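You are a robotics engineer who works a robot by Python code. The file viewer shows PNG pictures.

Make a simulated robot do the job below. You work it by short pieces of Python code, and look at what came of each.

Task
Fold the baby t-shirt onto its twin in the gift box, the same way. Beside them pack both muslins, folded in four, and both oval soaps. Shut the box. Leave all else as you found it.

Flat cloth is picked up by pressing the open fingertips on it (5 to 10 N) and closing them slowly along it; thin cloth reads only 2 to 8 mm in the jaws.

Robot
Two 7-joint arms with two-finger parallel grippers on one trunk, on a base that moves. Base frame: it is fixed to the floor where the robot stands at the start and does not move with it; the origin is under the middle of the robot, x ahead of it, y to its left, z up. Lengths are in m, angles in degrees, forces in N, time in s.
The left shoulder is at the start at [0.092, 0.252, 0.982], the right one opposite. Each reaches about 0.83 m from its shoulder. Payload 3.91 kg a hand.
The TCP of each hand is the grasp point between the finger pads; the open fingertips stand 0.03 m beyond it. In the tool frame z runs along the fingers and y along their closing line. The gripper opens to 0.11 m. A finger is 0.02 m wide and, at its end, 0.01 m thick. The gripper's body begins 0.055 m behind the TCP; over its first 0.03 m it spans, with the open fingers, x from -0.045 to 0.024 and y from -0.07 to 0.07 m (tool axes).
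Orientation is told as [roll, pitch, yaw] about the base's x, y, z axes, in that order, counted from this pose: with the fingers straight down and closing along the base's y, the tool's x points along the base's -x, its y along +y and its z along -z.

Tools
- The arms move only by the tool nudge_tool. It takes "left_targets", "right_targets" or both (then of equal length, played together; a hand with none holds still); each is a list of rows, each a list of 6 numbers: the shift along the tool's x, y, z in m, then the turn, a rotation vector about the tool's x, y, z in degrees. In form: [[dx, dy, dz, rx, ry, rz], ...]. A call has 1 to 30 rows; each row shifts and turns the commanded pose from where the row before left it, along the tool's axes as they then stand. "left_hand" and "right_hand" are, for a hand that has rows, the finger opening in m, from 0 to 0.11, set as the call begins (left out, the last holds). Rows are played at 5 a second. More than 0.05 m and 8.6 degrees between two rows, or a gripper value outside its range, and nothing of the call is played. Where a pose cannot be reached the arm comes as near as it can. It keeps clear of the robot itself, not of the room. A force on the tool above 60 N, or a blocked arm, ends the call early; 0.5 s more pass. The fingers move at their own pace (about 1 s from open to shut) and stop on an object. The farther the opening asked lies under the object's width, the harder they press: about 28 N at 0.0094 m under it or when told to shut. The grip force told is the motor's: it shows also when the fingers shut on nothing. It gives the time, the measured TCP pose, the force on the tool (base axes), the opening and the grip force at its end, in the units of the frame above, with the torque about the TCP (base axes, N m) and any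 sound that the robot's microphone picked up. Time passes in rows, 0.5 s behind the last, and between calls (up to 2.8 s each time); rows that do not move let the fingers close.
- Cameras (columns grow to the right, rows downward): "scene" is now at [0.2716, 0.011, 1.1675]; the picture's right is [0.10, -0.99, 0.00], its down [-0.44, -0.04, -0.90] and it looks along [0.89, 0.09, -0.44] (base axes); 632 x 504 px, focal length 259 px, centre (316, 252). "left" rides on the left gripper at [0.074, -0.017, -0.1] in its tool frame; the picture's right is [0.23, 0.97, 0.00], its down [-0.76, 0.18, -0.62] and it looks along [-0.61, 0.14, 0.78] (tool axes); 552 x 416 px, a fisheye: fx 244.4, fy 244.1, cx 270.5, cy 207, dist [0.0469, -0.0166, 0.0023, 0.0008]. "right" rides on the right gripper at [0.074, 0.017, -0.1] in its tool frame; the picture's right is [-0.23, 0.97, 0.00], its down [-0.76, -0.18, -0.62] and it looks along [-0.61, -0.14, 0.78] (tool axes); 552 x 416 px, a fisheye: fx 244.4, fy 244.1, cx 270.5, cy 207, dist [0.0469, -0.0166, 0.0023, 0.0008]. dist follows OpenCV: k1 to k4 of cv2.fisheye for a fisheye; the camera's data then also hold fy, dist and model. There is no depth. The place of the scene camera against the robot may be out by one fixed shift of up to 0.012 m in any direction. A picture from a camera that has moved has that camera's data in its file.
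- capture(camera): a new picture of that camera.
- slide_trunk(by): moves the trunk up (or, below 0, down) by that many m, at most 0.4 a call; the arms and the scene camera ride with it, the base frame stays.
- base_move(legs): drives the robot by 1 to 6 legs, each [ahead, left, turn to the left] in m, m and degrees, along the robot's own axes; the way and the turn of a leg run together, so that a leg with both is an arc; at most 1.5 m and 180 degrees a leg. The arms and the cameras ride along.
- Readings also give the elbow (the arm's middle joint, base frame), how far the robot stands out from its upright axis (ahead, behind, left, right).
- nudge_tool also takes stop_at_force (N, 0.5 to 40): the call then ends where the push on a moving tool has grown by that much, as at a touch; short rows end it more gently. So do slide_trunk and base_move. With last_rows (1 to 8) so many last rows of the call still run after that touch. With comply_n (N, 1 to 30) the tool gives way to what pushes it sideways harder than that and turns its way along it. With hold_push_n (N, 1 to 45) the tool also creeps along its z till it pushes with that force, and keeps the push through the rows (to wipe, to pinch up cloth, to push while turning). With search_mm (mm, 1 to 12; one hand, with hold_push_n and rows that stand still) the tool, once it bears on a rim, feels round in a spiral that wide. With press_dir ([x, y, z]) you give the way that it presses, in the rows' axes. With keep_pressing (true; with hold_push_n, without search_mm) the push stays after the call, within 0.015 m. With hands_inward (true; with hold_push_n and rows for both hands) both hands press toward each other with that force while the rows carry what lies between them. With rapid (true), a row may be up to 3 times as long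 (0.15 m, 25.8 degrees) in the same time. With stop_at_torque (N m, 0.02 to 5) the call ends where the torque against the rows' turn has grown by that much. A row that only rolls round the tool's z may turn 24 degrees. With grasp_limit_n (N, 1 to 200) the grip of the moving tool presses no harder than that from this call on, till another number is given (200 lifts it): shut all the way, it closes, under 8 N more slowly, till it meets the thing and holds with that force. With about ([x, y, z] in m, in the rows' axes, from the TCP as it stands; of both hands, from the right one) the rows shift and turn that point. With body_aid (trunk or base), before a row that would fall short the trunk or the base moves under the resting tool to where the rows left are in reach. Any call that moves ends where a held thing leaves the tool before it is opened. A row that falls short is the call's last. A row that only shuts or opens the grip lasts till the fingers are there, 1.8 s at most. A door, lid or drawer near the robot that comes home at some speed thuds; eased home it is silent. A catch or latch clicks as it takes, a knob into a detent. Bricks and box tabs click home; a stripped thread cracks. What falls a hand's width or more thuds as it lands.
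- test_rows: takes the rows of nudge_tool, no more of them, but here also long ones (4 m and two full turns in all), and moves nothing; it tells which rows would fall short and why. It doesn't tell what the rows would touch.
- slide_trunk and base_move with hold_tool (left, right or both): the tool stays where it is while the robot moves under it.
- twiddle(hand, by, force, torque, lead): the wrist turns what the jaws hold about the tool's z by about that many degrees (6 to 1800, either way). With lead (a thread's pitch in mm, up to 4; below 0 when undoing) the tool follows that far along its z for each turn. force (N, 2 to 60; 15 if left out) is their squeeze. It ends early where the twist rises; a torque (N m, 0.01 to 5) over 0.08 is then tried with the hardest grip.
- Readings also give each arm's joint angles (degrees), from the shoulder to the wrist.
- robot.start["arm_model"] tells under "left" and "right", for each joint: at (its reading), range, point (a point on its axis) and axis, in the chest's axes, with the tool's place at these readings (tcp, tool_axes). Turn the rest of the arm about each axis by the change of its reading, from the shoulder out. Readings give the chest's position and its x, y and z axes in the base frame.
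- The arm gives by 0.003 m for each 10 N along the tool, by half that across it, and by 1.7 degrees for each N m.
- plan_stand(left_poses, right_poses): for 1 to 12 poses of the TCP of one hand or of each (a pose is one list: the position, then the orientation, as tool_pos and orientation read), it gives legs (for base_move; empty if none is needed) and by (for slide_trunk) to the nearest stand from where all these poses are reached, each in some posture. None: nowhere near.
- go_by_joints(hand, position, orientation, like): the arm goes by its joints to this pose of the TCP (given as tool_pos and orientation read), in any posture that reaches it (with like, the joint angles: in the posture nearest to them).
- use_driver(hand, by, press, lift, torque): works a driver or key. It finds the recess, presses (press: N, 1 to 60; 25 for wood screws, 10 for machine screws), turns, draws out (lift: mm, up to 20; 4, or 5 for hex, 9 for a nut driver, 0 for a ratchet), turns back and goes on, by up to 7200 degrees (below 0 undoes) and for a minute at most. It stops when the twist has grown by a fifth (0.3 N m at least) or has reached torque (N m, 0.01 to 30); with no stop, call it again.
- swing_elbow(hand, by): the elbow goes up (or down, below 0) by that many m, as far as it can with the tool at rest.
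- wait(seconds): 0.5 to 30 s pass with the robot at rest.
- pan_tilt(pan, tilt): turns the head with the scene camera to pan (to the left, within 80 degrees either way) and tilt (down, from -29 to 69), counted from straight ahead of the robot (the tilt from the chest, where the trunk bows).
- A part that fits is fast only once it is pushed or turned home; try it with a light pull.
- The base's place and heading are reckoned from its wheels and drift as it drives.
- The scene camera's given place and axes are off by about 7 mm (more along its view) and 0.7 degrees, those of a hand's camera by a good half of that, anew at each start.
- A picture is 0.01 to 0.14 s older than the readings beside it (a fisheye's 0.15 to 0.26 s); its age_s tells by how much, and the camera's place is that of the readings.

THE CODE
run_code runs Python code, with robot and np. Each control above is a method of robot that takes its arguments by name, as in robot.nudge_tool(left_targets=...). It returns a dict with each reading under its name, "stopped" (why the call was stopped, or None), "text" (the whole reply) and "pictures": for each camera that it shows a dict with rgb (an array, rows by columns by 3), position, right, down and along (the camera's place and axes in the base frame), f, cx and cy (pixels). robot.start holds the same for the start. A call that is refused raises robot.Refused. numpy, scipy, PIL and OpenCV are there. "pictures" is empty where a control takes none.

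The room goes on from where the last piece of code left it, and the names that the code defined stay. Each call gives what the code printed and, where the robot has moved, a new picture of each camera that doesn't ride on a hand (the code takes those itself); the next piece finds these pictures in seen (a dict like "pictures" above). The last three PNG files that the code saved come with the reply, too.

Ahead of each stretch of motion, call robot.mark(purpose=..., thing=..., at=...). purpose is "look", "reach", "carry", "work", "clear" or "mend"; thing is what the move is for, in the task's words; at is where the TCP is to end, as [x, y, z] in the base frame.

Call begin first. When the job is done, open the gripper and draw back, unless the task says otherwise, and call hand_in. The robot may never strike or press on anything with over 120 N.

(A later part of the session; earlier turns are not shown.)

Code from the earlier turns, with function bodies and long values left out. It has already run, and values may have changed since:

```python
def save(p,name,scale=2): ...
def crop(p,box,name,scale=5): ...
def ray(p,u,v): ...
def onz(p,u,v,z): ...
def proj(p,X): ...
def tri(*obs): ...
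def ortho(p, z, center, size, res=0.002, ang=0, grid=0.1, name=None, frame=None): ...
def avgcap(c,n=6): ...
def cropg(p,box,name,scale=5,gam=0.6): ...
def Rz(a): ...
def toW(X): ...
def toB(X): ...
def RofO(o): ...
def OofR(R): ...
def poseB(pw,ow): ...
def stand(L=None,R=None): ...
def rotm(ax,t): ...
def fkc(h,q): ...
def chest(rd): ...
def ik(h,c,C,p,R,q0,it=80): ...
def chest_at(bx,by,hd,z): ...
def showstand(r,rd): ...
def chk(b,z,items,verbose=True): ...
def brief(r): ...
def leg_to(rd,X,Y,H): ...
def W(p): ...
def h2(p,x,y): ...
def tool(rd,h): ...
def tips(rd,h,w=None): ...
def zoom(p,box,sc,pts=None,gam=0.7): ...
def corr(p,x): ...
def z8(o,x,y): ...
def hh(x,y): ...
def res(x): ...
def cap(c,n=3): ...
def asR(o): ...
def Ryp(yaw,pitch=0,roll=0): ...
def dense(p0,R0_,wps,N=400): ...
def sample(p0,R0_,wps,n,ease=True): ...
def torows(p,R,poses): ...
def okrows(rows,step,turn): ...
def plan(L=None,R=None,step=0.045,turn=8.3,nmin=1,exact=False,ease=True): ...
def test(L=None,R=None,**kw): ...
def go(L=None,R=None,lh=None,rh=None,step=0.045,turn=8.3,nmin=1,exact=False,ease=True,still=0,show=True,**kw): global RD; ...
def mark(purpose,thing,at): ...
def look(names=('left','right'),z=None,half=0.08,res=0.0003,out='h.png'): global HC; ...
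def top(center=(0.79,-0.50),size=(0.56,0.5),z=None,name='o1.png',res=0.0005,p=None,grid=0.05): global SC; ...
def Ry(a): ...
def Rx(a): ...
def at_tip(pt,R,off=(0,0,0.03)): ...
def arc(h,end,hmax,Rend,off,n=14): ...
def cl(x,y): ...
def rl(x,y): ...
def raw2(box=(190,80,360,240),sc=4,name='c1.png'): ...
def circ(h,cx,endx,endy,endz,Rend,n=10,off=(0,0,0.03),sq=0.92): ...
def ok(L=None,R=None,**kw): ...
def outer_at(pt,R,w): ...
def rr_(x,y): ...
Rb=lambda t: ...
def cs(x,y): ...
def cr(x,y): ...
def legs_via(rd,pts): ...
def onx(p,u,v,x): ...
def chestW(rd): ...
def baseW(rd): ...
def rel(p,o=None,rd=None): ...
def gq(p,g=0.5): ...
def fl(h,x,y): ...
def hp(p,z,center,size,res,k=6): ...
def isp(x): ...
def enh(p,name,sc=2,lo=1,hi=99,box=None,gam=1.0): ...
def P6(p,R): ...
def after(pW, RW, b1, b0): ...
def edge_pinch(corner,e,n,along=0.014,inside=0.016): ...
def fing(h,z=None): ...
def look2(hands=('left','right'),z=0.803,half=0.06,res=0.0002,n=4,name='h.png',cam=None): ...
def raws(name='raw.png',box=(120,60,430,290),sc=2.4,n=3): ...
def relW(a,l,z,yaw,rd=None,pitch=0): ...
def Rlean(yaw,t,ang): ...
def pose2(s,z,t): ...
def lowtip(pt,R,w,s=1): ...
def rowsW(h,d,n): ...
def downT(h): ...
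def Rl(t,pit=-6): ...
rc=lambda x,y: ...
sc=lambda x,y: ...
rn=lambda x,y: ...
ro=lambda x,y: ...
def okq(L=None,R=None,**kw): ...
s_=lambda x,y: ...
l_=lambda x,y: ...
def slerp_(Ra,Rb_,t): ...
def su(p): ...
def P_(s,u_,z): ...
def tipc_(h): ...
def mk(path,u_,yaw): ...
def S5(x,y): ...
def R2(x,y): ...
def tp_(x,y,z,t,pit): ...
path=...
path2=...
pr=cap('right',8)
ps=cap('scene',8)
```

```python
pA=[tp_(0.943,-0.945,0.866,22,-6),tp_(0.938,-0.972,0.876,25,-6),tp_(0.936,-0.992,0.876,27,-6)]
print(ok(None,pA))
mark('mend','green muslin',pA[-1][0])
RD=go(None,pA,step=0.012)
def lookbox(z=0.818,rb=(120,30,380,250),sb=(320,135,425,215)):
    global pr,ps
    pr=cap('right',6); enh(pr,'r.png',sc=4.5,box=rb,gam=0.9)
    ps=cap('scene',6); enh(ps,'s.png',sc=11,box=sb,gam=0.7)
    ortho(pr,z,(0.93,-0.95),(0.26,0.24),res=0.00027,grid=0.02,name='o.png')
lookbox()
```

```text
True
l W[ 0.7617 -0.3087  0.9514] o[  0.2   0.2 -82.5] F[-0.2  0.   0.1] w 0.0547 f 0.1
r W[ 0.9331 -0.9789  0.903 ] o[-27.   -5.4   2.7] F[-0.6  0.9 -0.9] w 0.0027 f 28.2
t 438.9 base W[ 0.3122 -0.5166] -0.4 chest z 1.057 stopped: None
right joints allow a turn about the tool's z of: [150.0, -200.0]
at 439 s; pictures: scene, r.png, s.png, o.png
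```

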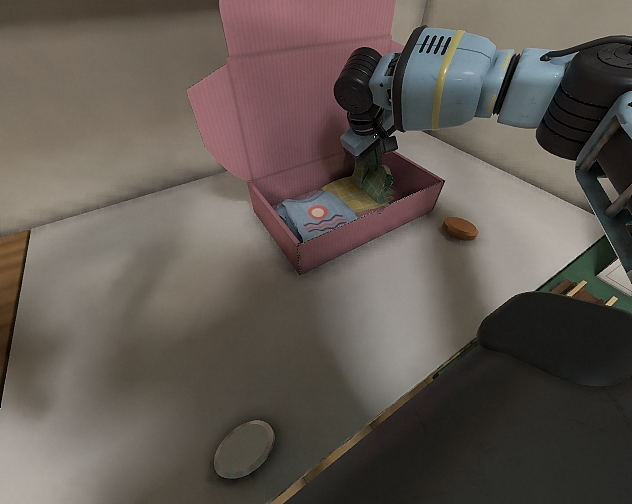

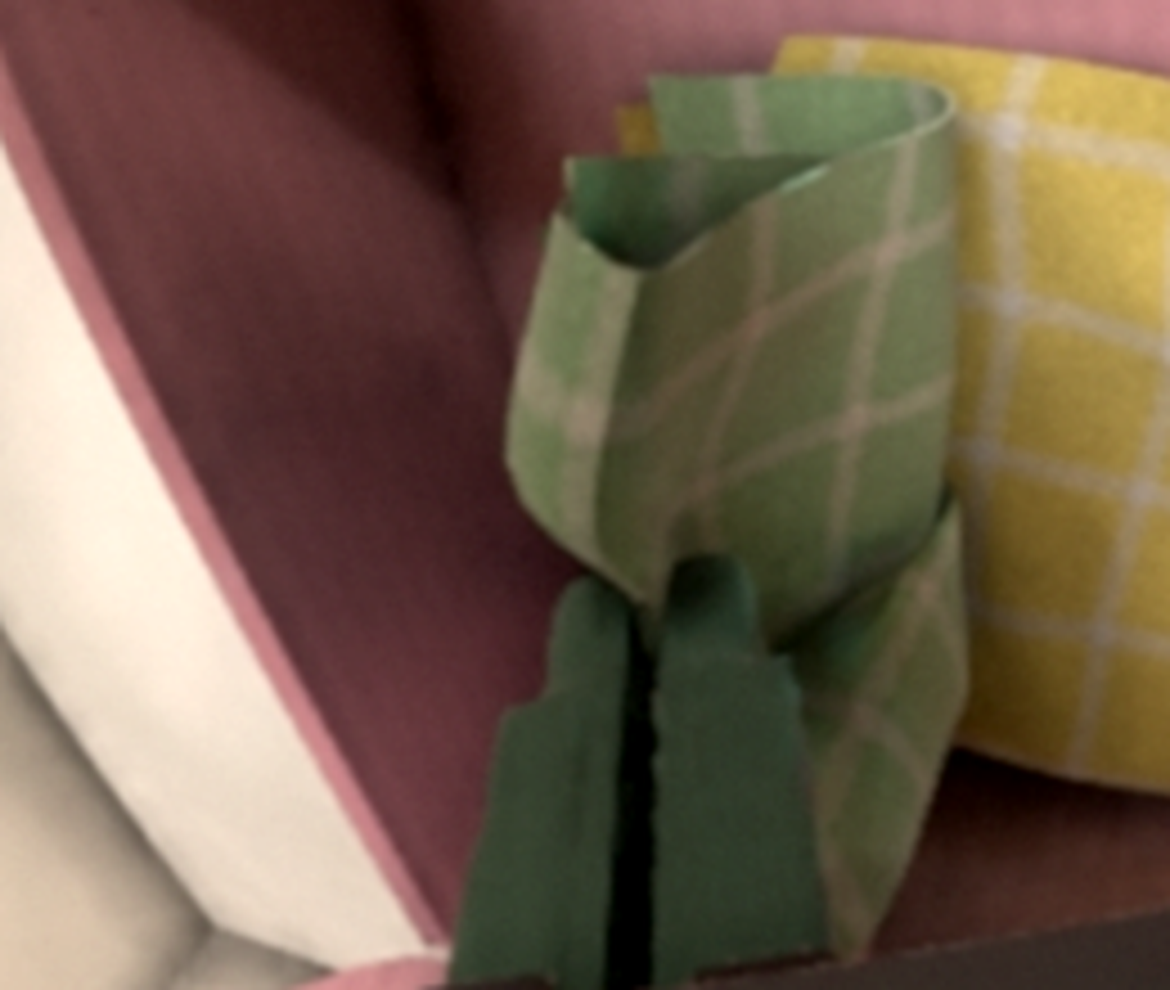

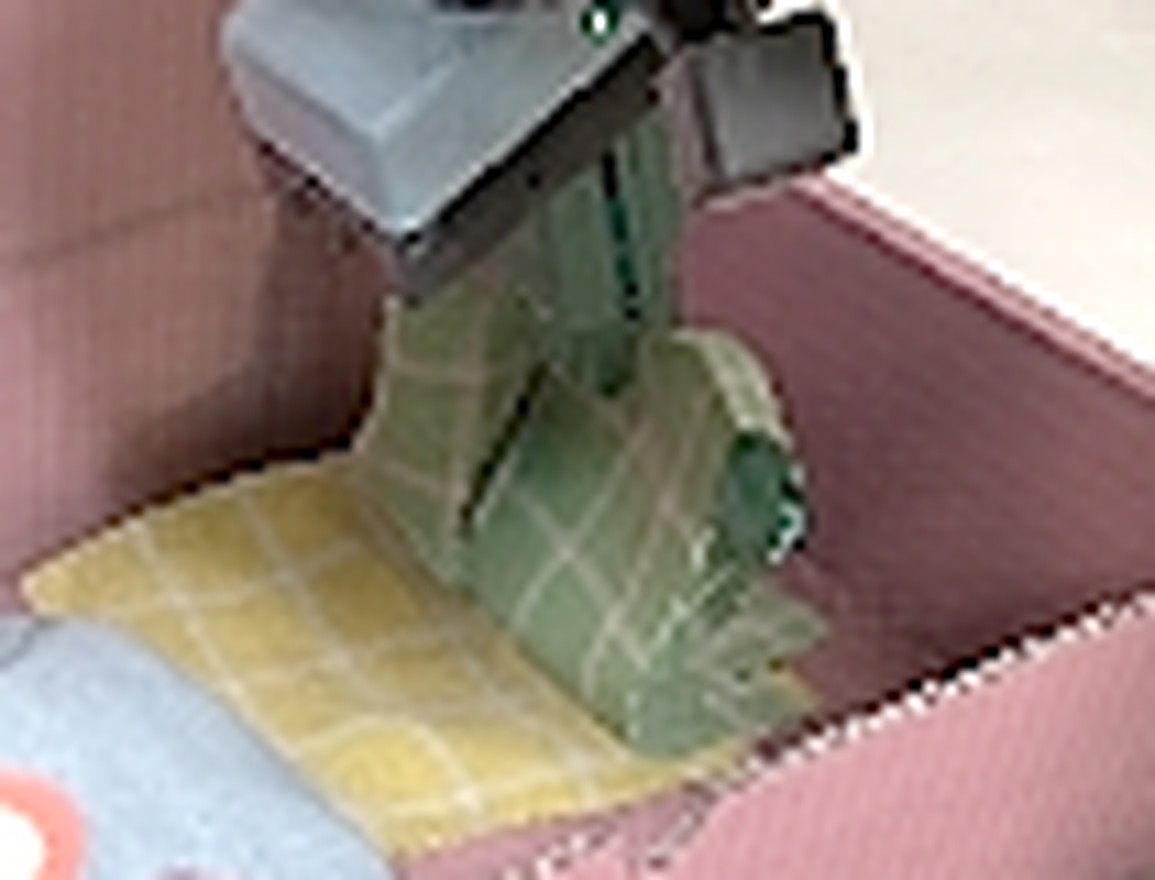

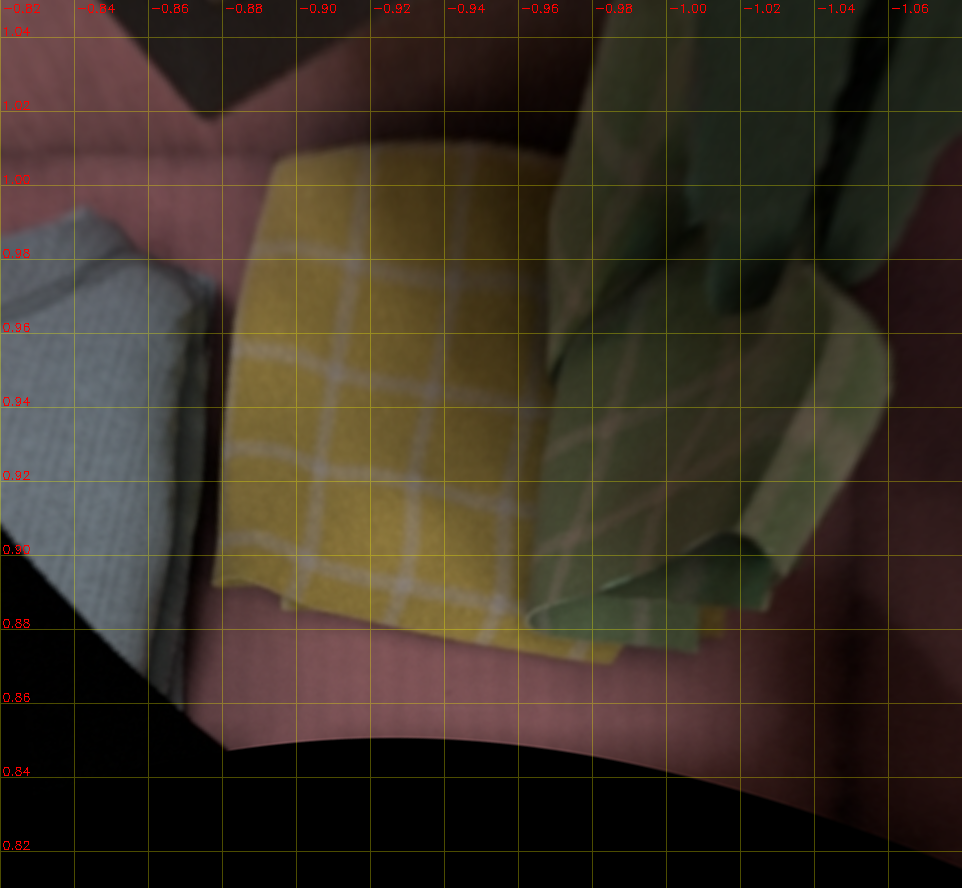

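```python
pB=[tp_(0.937,-0.965,0.870,24,-6),tp_(0.938,-0.938,0.852,21,-6),tp_(0.938,-0.922,0.833,19,-6)]
print(ok(None,pB))
mark('carry','green muslin',pB[-1][0])
RD=go(None,pB,step=0.012)
lookbox()
```

```text
True
l W[ 0.7617 -0.3087  0.9513] o[  0.2   0.2 -82.5] F[ 0.1 -0.1 -0.2] w 0.0547 f 0.1
r W[ 0.9352 -0.9119  0.8613] o[-19.2  -5.3   2. ] F[-0.8  0.3 -0.3] w 0.0027 f 27.9
t 441.0 base W[ 0.3123 -0.5166] -0.4 chest z 1.058 stopped: None
right joints allow a turn about the tool's z of: [140.0, -200.0]
at 441 s; pictures: scene, r.png, s.png, o.png
```

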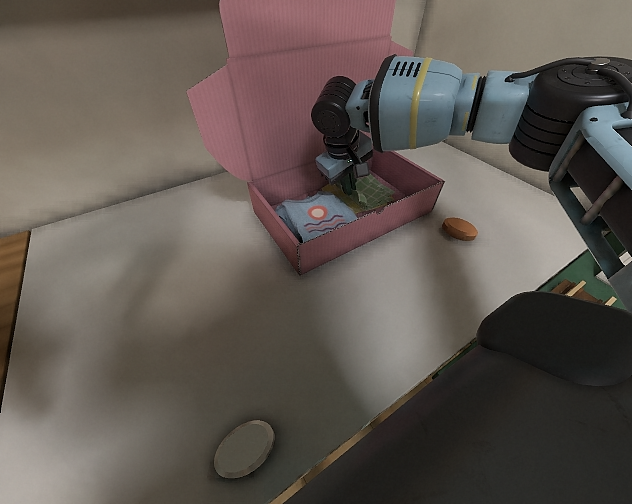

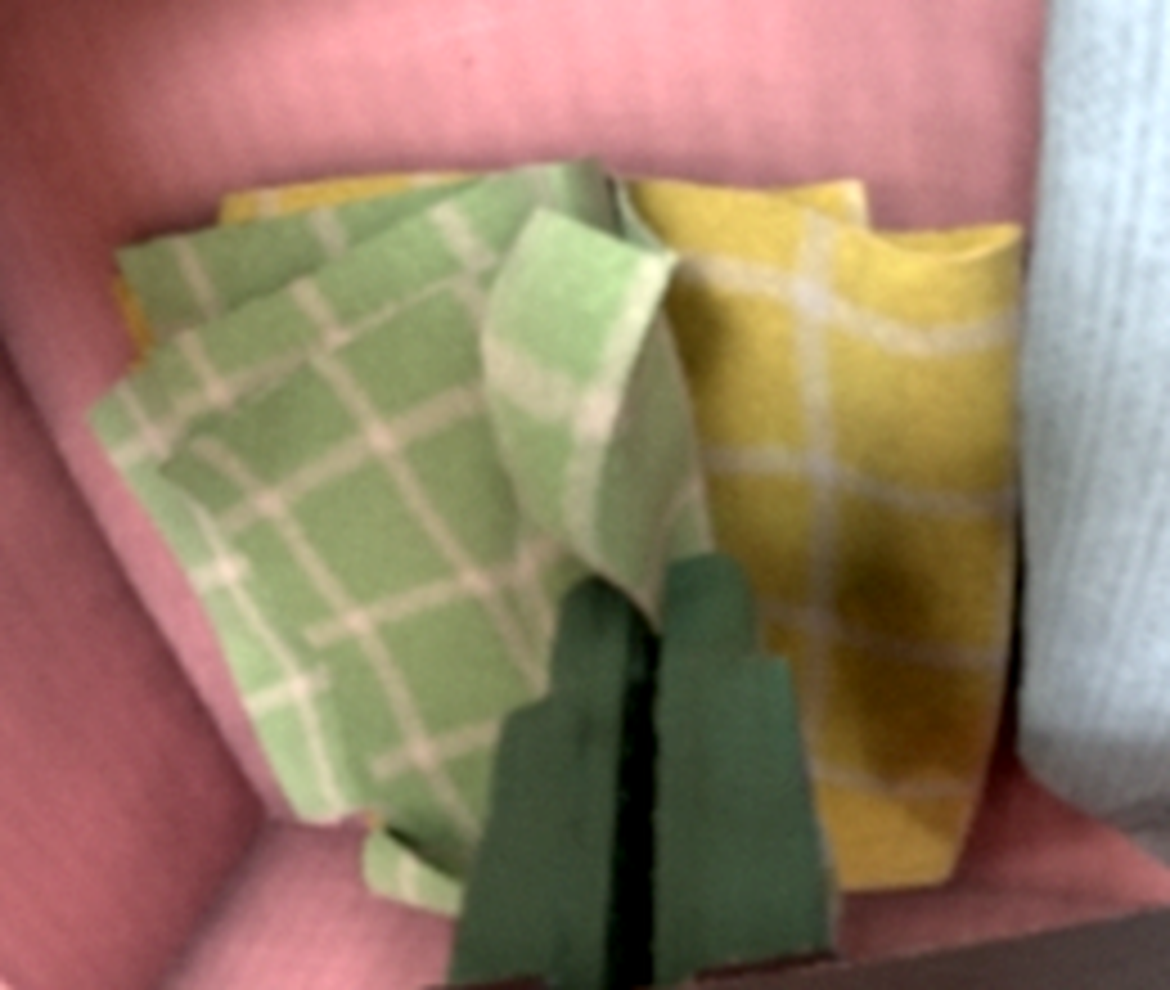

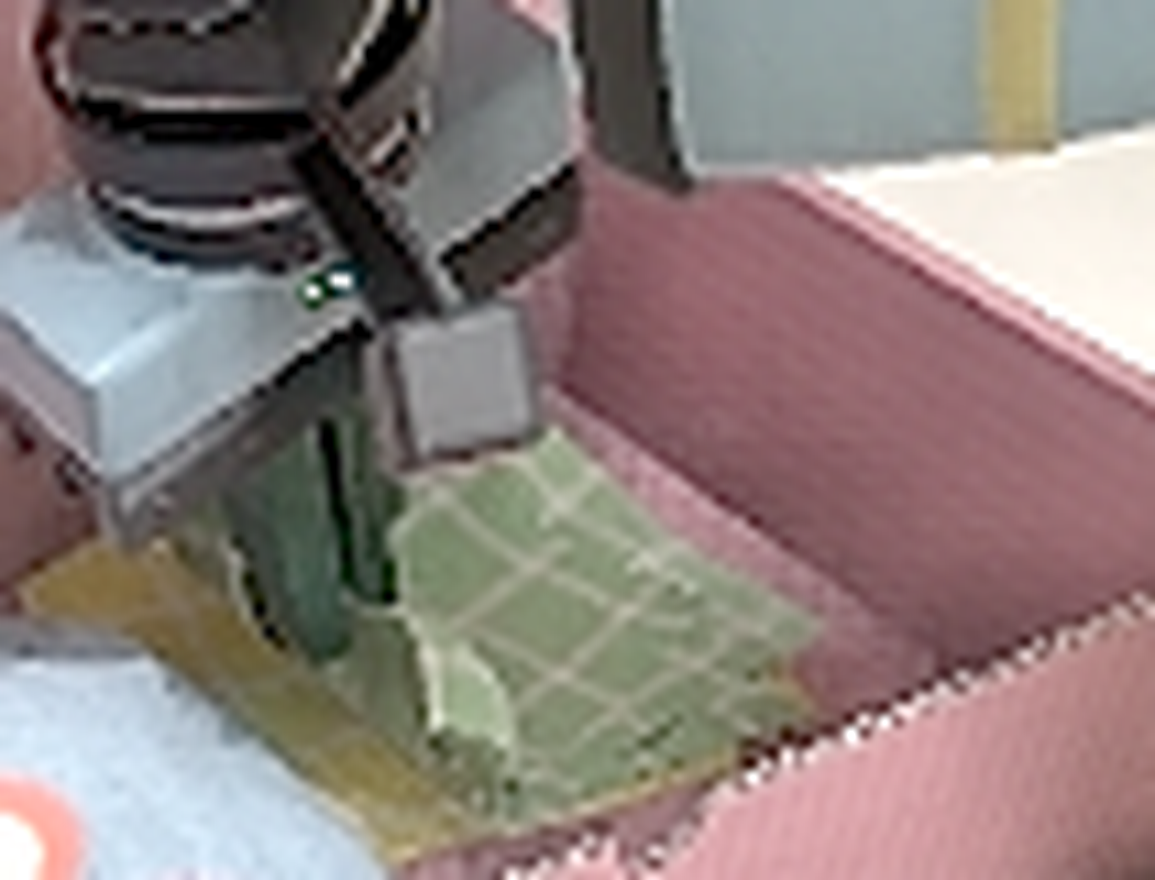

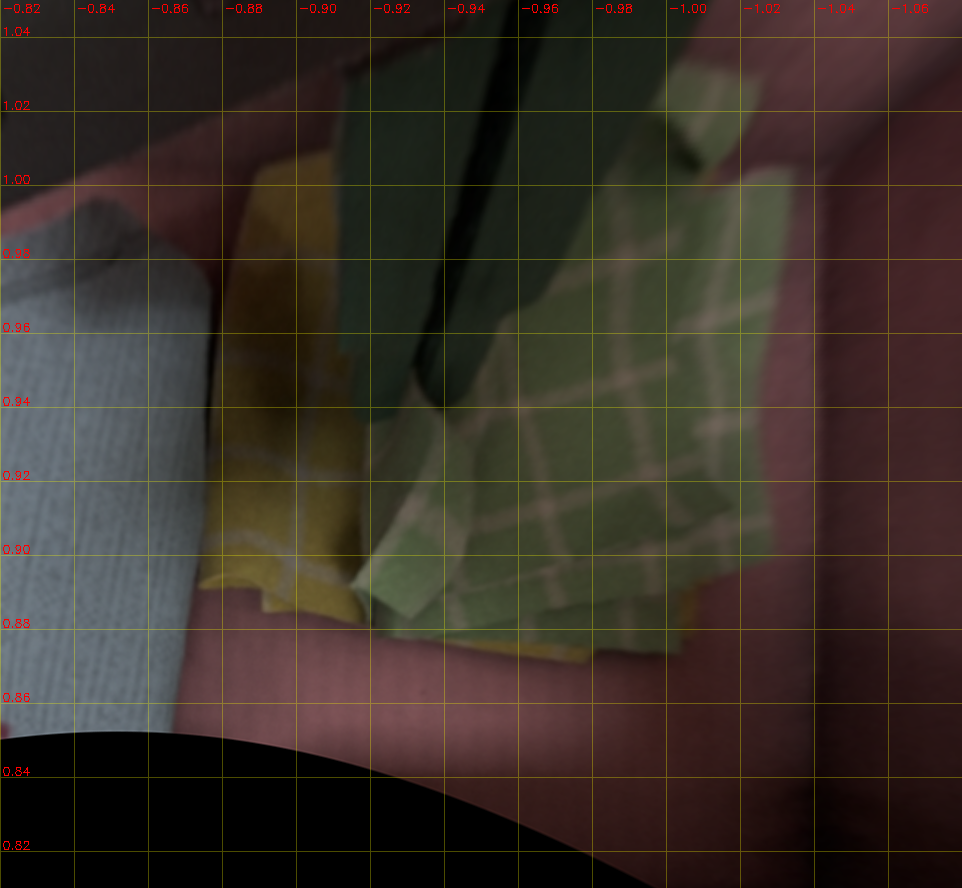

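```python
pC=[tp_(0.938,-0.919,0.831,19,-6),tp_(0.938,-0.905,0.829,16,-6),tp_(0.938,-0.893,0.832,12,-6),tp_(0.936,-0.892,0.86,8,-6),tp_(0.925,-0.915,0.90,4,-6),tp_(0.91,-0.935,0.925,0,-6)]
print(ok(None,pC))
mark('clear','green muslin',pC[-1][0])
RD=go(None,pC,rh=0.014,step=0.011)
lookbox(rb=(130,60,420,280))
```

```text
True
l W[ 0.7618 -0.3086  0.9513] o[  0.2   0.1 -82.5] F[ 0.2 -0.   0. ] w 0.0547 f 0.0
r W[ 0.9063 -0.9351  0.9549] o[ 0.3 -6.2  0. ] F[-0.3  0.3  0. ] w 0.0137 f 0.1
t 445.6 base W[ 0.3123 -0.5166] -0.4 chest z 1.056 stopped: None
right joints allow a turn about the tool's z of: [150.0, -190.0]
at 446 s; pictures: scene, r.png, s.png, o.png
```

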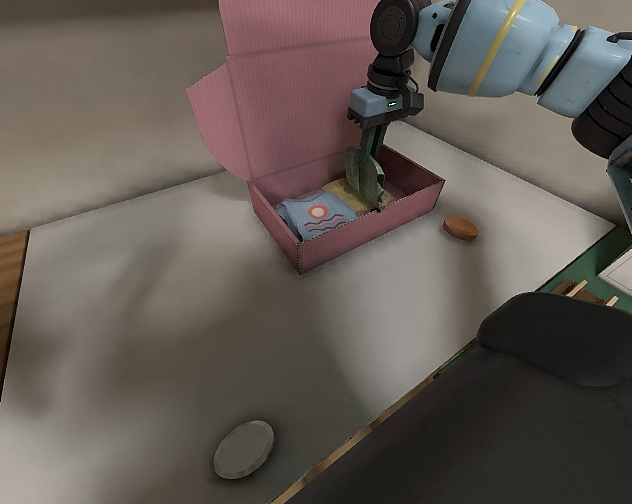

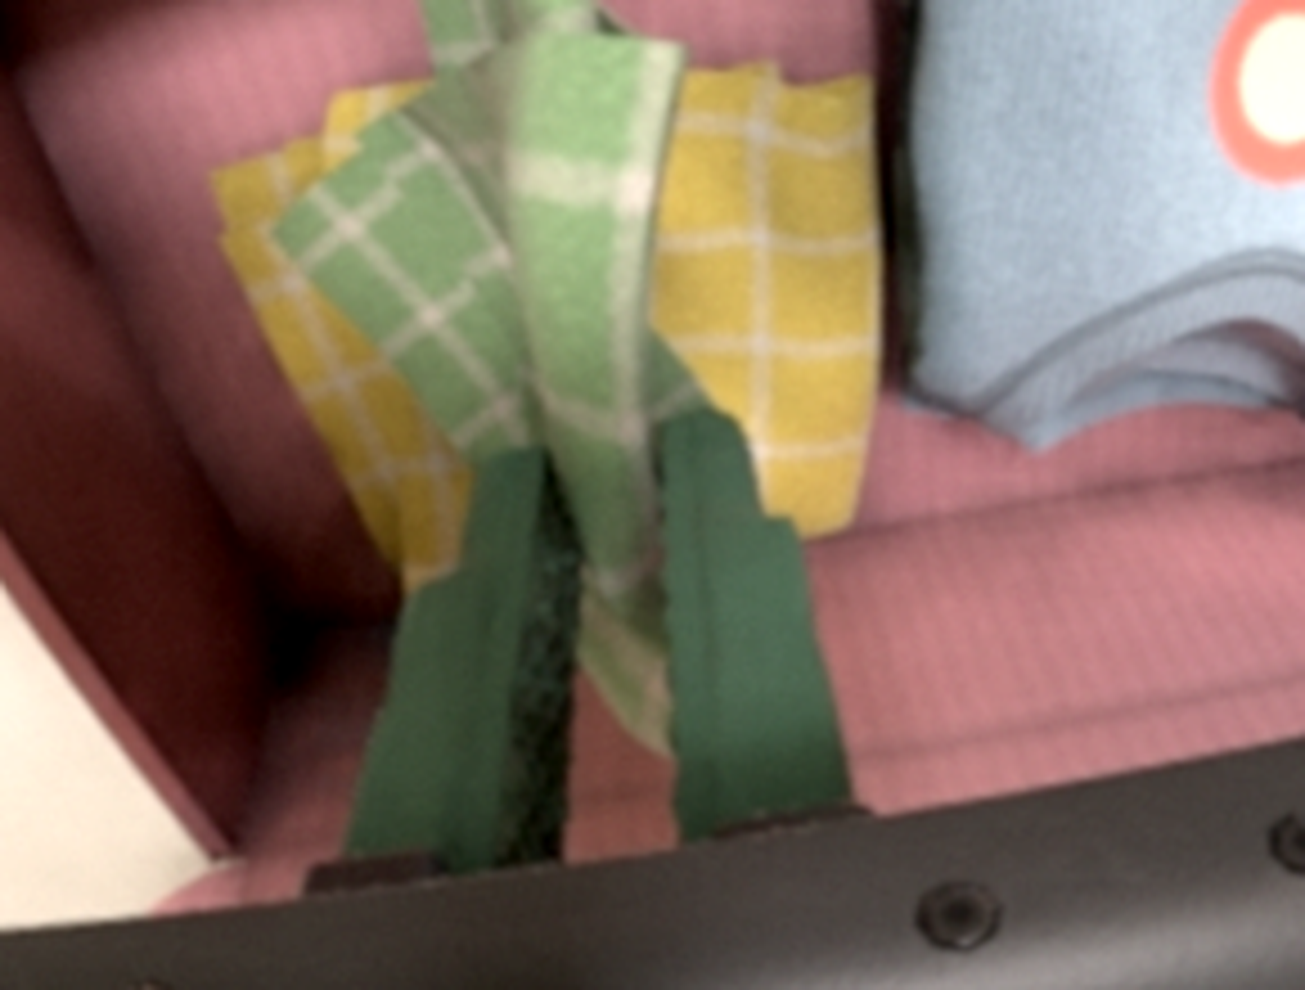

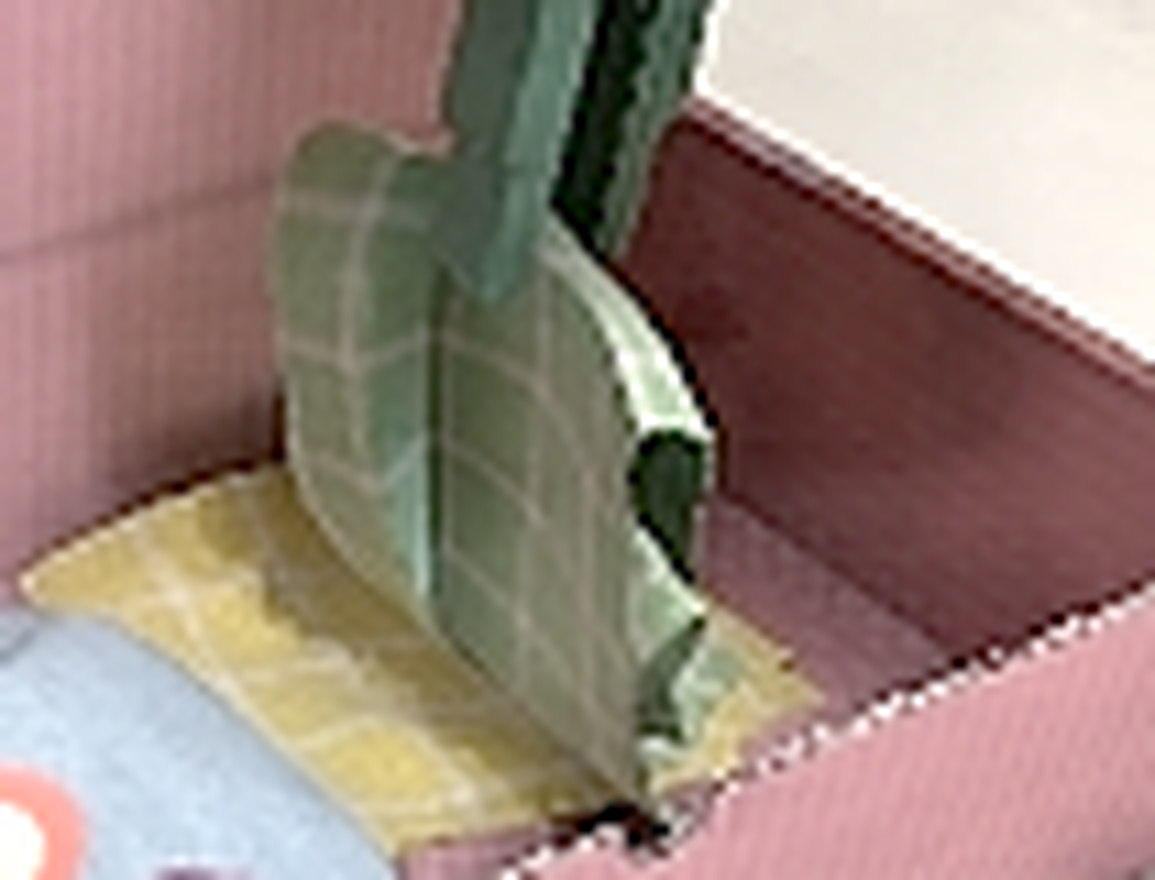

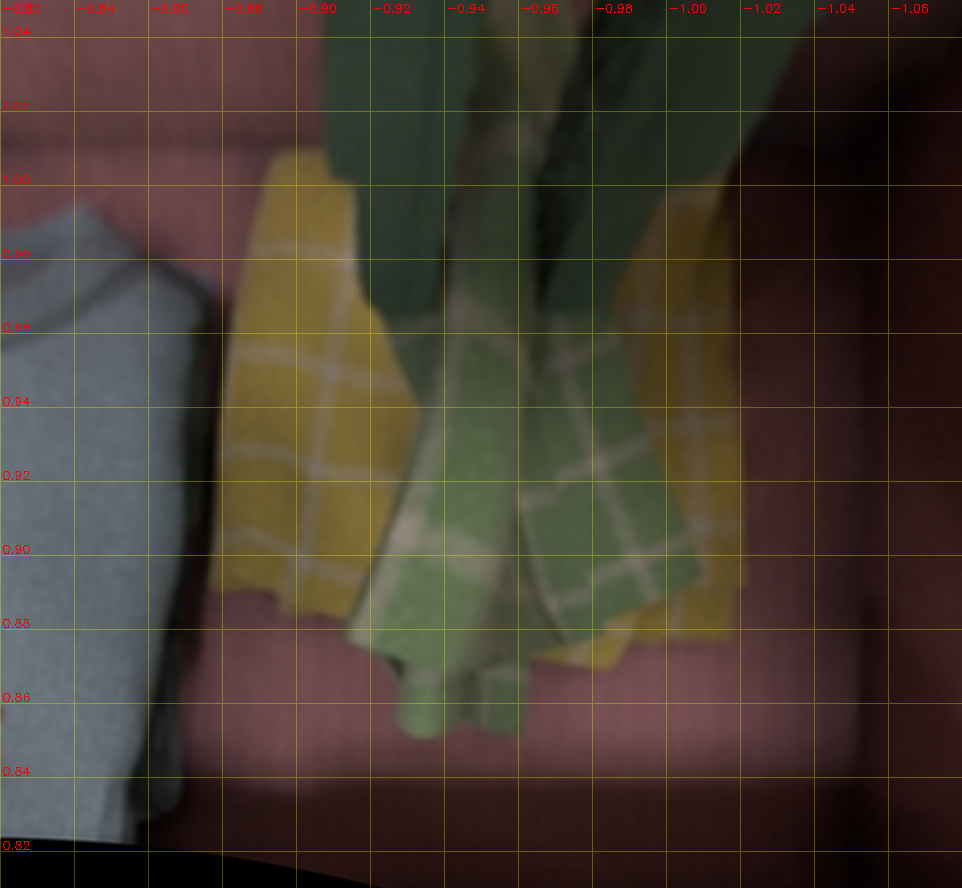

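```python
pr=cap('right',8); enh(pr,'r.png',sc=5.5,box=(160,10,340,240),gam=0.9)
ps=cap('scene',8); enh(ps,'s.png',sc=15,box=(335,140,410,220),gam=0.7)
print(tipc_('right'))
```

```text
[ 0.9096 -0.935   0.9251]
at 446 s; pictures: r.png, s.png
```

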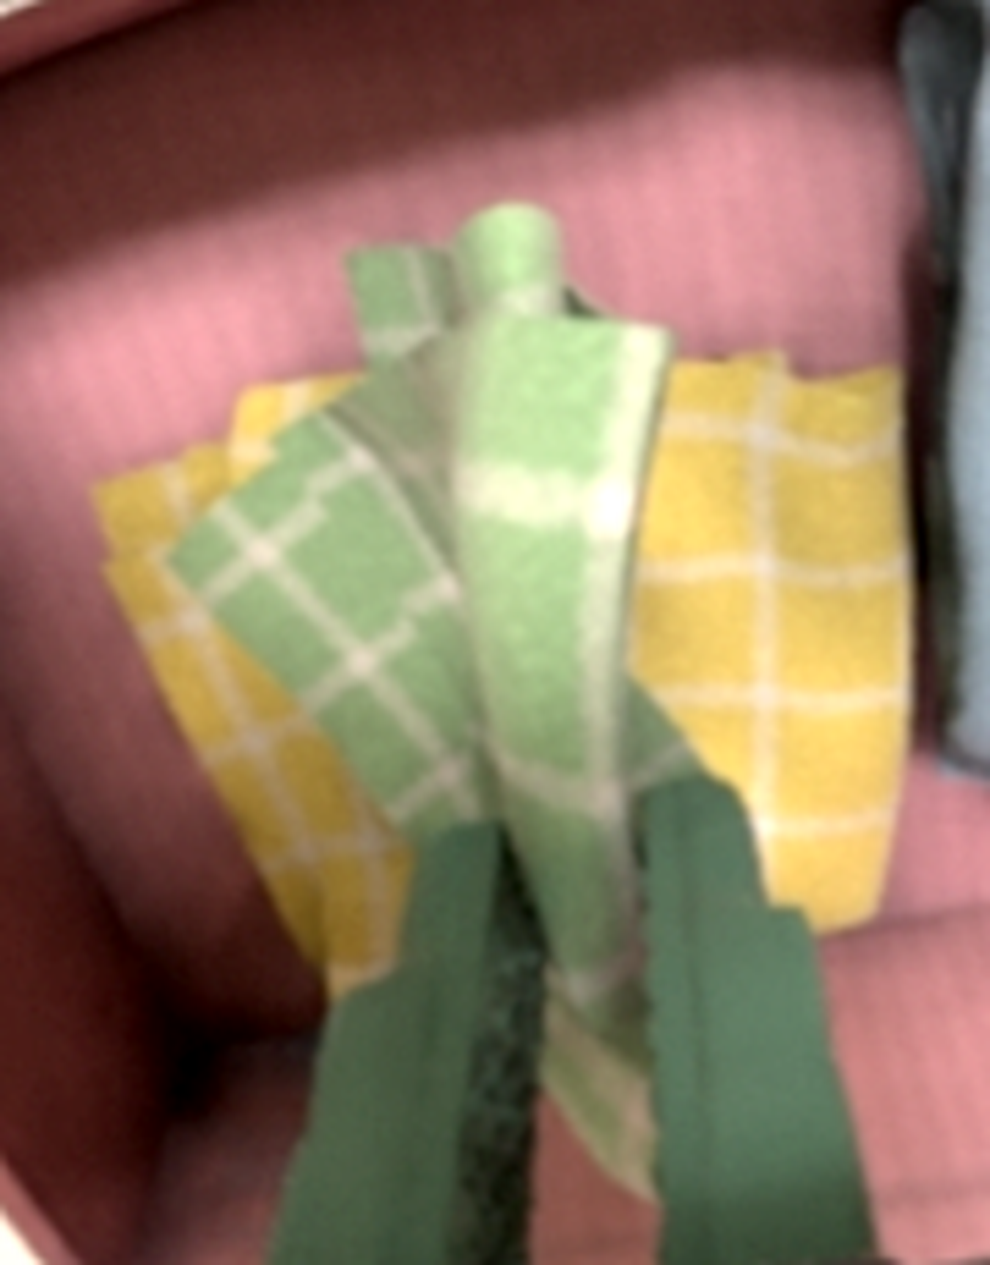

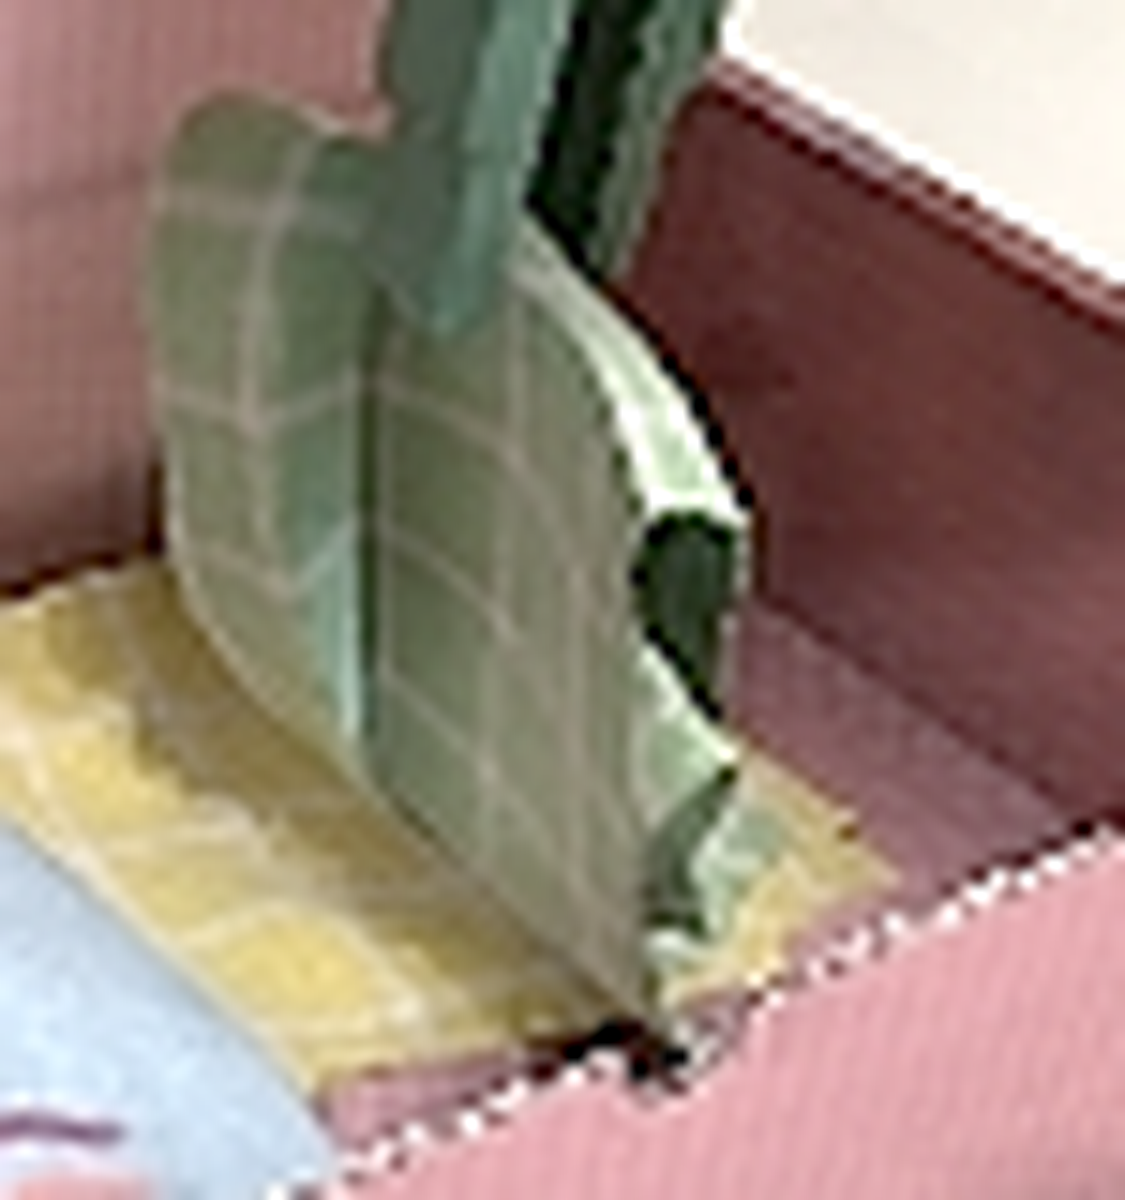

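```python
def S_(x,y): return (335+x/15,140+y/15)
def Rr_(x,y): return (160+x/5.5,10+y/5.5)
tp=tipc_('right')
for k,(a,b) in {'outer crest near L':(S_(650,515),Rr_(668,330)),'outer crest near R':(S_(745,520),Rr_(495,315)),'inner crest near':(S_(730,765),Rr_(510,205))}.items():
    X,e=tri((ps,*a),(pr,*b)); print(k,X,X-tp,e)
for nm,px in {'vertex':S_(240,95),'far low':S_(175,570)}.items():
    for Y in (-0.91,-0.92,-0.935):
        p0=onz(ps,*px,0.9); p1=onz(ps,*px,0.8); t=(Y-p0[1])/(p1[1]-p0[1]); print(nm,Y,np.r_[p0[:2]+(p1[:2]-p0[:2])*t,0.9-0.1*t])
```

```text
outer crest near L [ 0.8549 -0.9148  0.9189] [-0.0547  0.0202 -0.0062] [0.0009, 0.0009]
outer crest near R [ 0.851  -0.9298  0.915 ] [-0.0586  0.0052 -0.01  ] [0.0015, 0.0015]
inner crest near [ 0.8444 -0.9287  0.8804] [-0.0651  0.0063 -0.0447] [0.0005, 0.0005]
vertex -0.91 [ 0.9432 -0.91    0.9419]
vertex -0.92 [ 0.9551 -0.92    0.9344]
vertex -0.935 [ 0.973  -0.935   0.9231]
far low -0.91 [ 0.9477 -0.91    0.8632]
far low -0.92 [ 0.9597 -0.92    0.8534]
far low -0.935 [ 0.9778 -0.935   0.8387]
at 446 s; pictures: none, as the robot has not moved
```

```python
def tq(x,y,z,yaw,pit):
    return at_tip(np.array([x,y,z]),Ryp(yaw,pit))
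print(Ryp(90,-60)[:,2],Ryp(-90,-45)[:,2])
pD=[tq(0.895,-0.935,0.945,0,-25),tq(0.87,-0.935,0.985,0,-45),tq(0.85,-0.925,1.04,5,-55),tq(0.82,-0.80,1.06,40,-58),tq(0.80,-0.63,1.04,78,-60),tq(0.80,-0.555,1.0,90,-60)]
print(ok(None,pD))
pLs=[tq(0.80,-0.40,1.10,-90,-30),tq(0.80,-0.48,1.09,-90,-45),tq(0.80,-0.535,1.045,-90,-45)]
pL0=tool(RD,'left')
print(ok([pL0]*3+pLs,pD))
```

```text
[ 0.     0.866 -0.5  ] [ 0.     -0.7071 -0.7071]
True
True
at 446 s; pictures: scene
```

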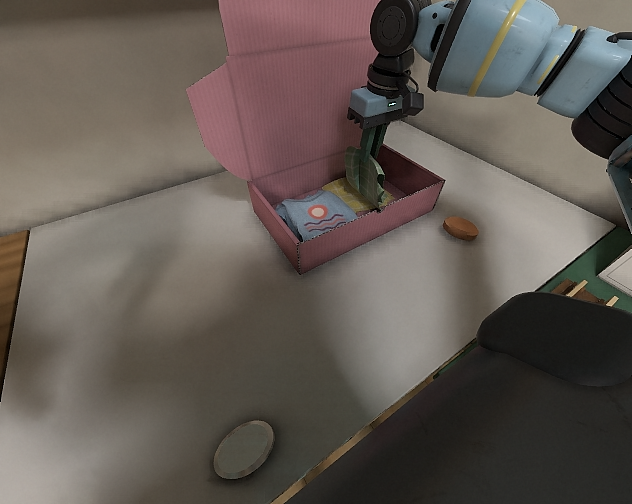

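```python
for px in [(430,133),(520,180),(610,224)]:
    print(onz(ps,*px,0.803))
print(RD['text'])
print([k for k in RD.keys()])
```

```text
[ 1.091  -1.3848  0.803 ]
[ 0.7576 -1.3626  0.803 ]
[ 0.5477 -1.36    0.803 ]
clock: 445.6
left_tool_pos: [0.7926, 0.2175, 0.9513]
left_orientation: [0.2, 0.1, -45.1]
left_wrist_force: [0.2, 0.1, 0.0]
left_moment: [-0.03, 0.02, -0.01]
left_grip_width: 0.0547
left_finger_force: 0.0
left_joint angles: [137.9, 48.9, -89.9, 117.4, 103.4, -95.5, -13.1]
left_elbow: [0.5181, 0.3539, 1.1049]
right_tool_pos: [1.288, -0.1924, 0.9549]
right_orientation: [0.3, -6.2, 37.4]
right_wrist_force: [-0.4, 0.1, 0.0]
right_moment: [-0.02, -0.05, 0.0]
right_grip_width: 0.0137
right_finger_force: 0.1
right_joint angles: [140.0, 55.6, -98.4, 78.8, 96.1, -91.3, 22.6]
right_elbow: [1.0951, -0.4551, 1.1019]
right joints allow a turn about the tool's z of: [150.0, -190.0]
trunk travel left (down, up): [-0.307, 0.207]
robot x, y, heading: [0.5618, -0.2207, 37.0]
stands out: [0.64, 0.32, 0.55, 0.58]
chest position: [0.6109, -0.1822, 1.0557]
chest axes: [[0.6665, 0.5046, -0.5488], [-0.6036, 0.7973, 0.0], [0.4376, 0.3313, 0.8359]]
head pan, tilt: [-31.9, 48.0]
['stopped', 'text', 'clock', 'left_tool_pos', 'left_orientation', 'left_wrist_force', 'left_moment', 'left_grip_width', 'left_finger_force', 'left_joint angles', 'left_elbow', 'right_tool_pos', 'right_orientation', 'right_wrist_force', 'right_moment', 'right_grip_width', 'right_finger_force', 'right_joint angles', 'right_elbow', "right joints allow a turn about the tool's z of", 'trunk travel left (down, up)', 'robot x, y, heading', 'stands out', 'chest position', 'chest axes', 'head pan, tilt', 'pictures']
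at 446 s; pictures: none, as the robot has not moved
```

```python
enh(ps,'s.png',sc=7,box=(500,150,632,330),gam=0.7)
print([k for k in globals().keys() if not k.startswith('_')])
```

```text
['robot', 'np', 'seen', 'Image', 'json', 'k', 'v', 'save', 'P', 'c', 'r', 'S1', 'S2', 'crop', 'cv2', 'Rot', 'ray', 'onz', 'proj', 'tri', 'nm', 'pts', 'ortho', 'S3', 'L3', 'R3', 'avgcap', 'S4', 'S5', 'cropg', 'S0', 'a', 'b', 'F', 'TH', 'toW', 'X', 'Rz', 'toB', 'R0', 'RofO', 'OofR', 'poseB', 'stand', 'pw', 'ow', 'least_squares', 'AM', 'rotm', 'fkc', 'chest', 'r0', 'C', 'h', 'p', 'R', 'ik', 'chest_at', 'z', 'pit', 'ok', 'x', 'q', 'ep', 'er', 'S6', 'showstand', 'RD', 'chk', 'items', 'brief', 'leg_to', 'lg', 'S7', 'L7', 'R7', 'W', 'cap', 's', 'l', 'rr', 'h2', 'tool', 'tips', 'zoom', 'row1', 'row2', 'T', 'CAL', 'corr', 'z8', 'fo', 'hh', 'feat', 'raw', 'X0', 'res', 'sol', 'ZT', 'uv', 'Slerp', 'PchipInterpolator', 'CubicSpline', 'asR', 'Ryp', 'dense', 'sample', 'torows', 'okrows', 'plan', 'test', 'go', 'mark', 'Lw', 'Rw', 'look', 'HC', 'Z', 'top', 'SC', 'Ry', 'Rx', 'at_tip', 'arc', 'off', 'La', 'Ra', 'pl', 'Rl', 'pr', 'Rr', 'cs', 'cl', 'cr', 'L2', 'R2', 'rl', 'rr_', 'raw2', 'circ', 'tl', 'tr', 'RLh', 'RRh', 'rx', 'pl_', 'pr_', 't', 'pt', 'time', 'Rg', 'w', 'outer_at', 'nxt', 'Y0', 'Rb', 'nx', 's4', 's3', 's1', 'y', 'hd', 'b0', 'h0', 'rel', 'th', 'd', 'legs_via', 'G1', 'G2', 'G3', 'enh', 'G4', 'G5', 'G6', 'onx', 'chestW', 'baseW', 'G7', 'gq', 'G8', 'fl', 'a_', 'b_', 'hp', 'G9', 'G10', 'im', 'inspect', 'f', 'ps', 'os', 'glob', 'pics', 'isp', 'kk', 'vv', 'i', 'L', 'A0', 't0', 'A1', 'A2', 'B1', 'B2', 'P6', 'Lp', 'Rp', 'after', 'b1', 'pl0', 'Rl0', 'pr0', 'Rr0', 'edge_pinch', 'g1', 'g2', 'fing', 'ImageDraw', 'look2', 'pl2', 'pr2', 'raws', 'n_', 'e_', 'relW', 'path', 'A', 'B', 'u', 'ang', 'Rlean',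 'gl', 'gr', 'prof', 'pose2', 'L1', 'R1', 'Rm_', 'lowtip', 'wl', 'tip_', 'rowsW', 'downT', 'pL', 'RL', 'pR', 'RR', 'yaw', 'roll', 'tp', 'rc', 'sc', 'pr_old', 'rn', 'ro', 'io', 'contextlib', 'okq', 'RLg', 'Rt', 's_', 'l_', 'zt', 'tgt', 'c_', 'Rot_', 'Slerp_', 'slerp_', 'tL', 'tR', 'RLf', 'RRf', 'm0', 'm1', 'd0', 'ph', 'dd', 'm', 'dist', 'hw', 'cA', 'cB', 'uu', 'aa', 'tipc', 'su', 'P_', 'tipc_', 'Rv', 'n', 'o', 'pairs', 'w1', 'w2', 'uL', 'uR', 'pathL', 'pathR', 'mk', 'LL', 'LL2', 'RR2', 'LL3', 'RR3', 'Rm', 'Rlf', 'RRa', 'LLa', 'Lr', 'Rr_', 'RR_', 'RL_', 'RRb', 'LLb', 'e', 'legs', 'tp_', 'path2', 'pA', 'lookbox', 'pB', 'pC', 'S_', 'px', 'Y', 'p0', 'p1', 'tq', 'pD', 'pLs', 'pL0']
at 446 s; pictures: s.png
```

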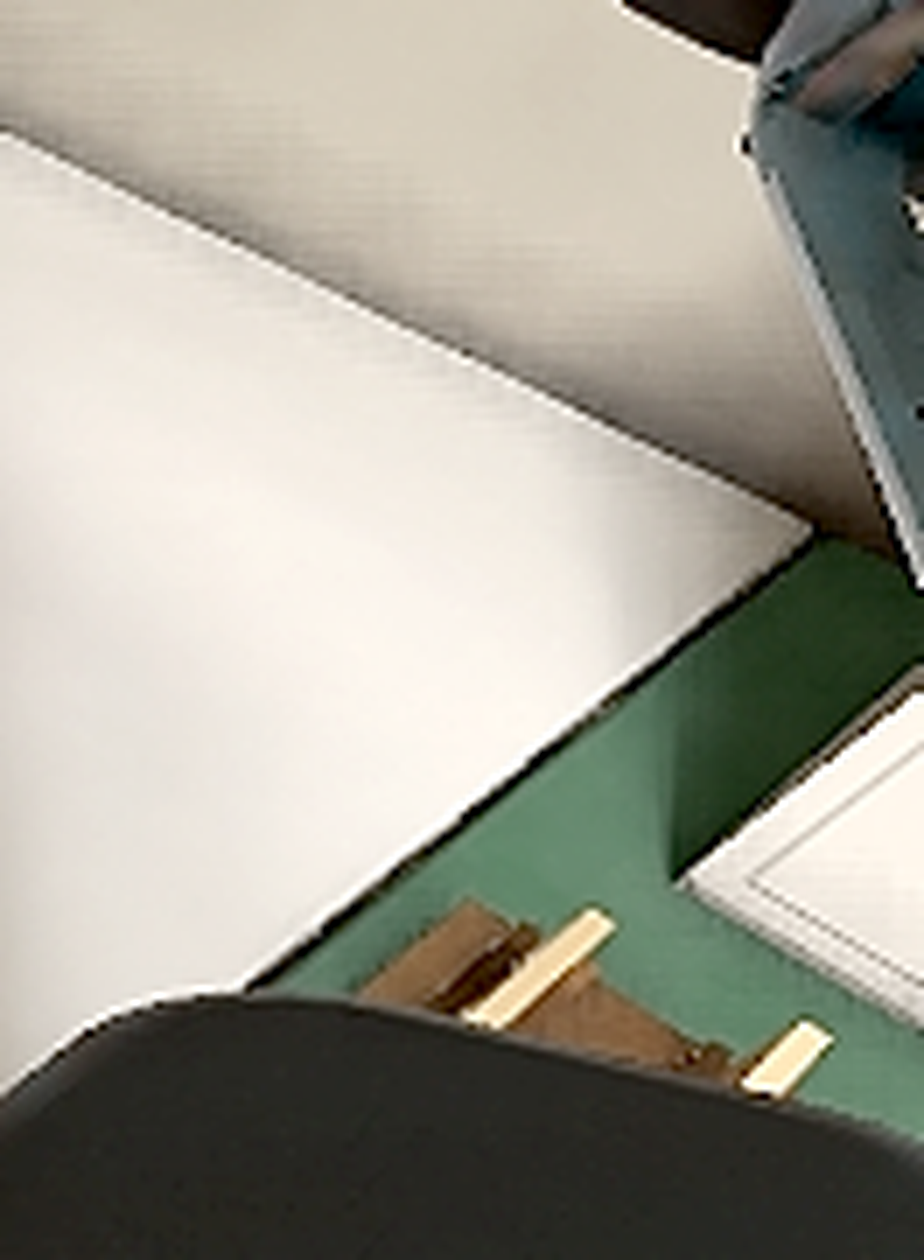

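```python
pD=[tq(0.895,-0.935,0.945,0,-25),tq(0.88,-0.93,0.99,0,-36),tq(0.868,-0.91,1.04,3,-40),tq(0.85,-0.78,1.05,22,-46),tq(0.825,-0.63,1.035,60,-55),tq(0.80,-0.555,1.0,90,-60)]
print(ok(None,pD))
mark('mend','green muslin',pD[-1][0])
RD=go(None,pD,rh=0.0,step=0.028,turn=6,grasp_limit_n=25)
RD=robot.pan_tilt(pan=0,tilt=38); brief(RD)
ps=cap('scene',6); enh(ps,'s.png',sc=4,box=(200,120,460,340),gam=0.8)
pr=cap('right',6); enh(pr,'r.png',sc=2.2,gam=0.9)
print(toW(np.array(RD['right_elbow'])))
```

```text
True
l W[ 0.7618 -0.3087  0.9513] o[  0.2   0.2 -82.5] F[ 0.2 -0.2  0. ] w 0.0547 f 0.1
r W[ 0.8005 -0.5806  1.0135] o[ -0.  -59.9  89.7] F[ 0.1 -0.3  0.1] w 0.0019 f 28.1
t 453.4 base W[ 0.3123 -0.5166] -0.4 chest z 1.058 stopped: None
right joints allow a turn about the tool's z of: [240.0, -140.0]
l W[ 0.7617 -0.3087  0.9513] o[  0.2   0.2 -82.5] F[ 0.2 -0.2 -0.1] w 0.0547 f 0.0
r W[ 0.8007 -0.5807  1.0134] o[ -0.1 -59.8  89.7] F[ 0.1 -0.3  0.1] w 0.0019 f 27.9
t 454.9 base W[ 0.3123 -0.5166] -0.4 chest z 1.058 stopped: None
[ 0.6317 -0.9978  1.0499]
at 455 s; pictures: scene, s.png, r.png
```

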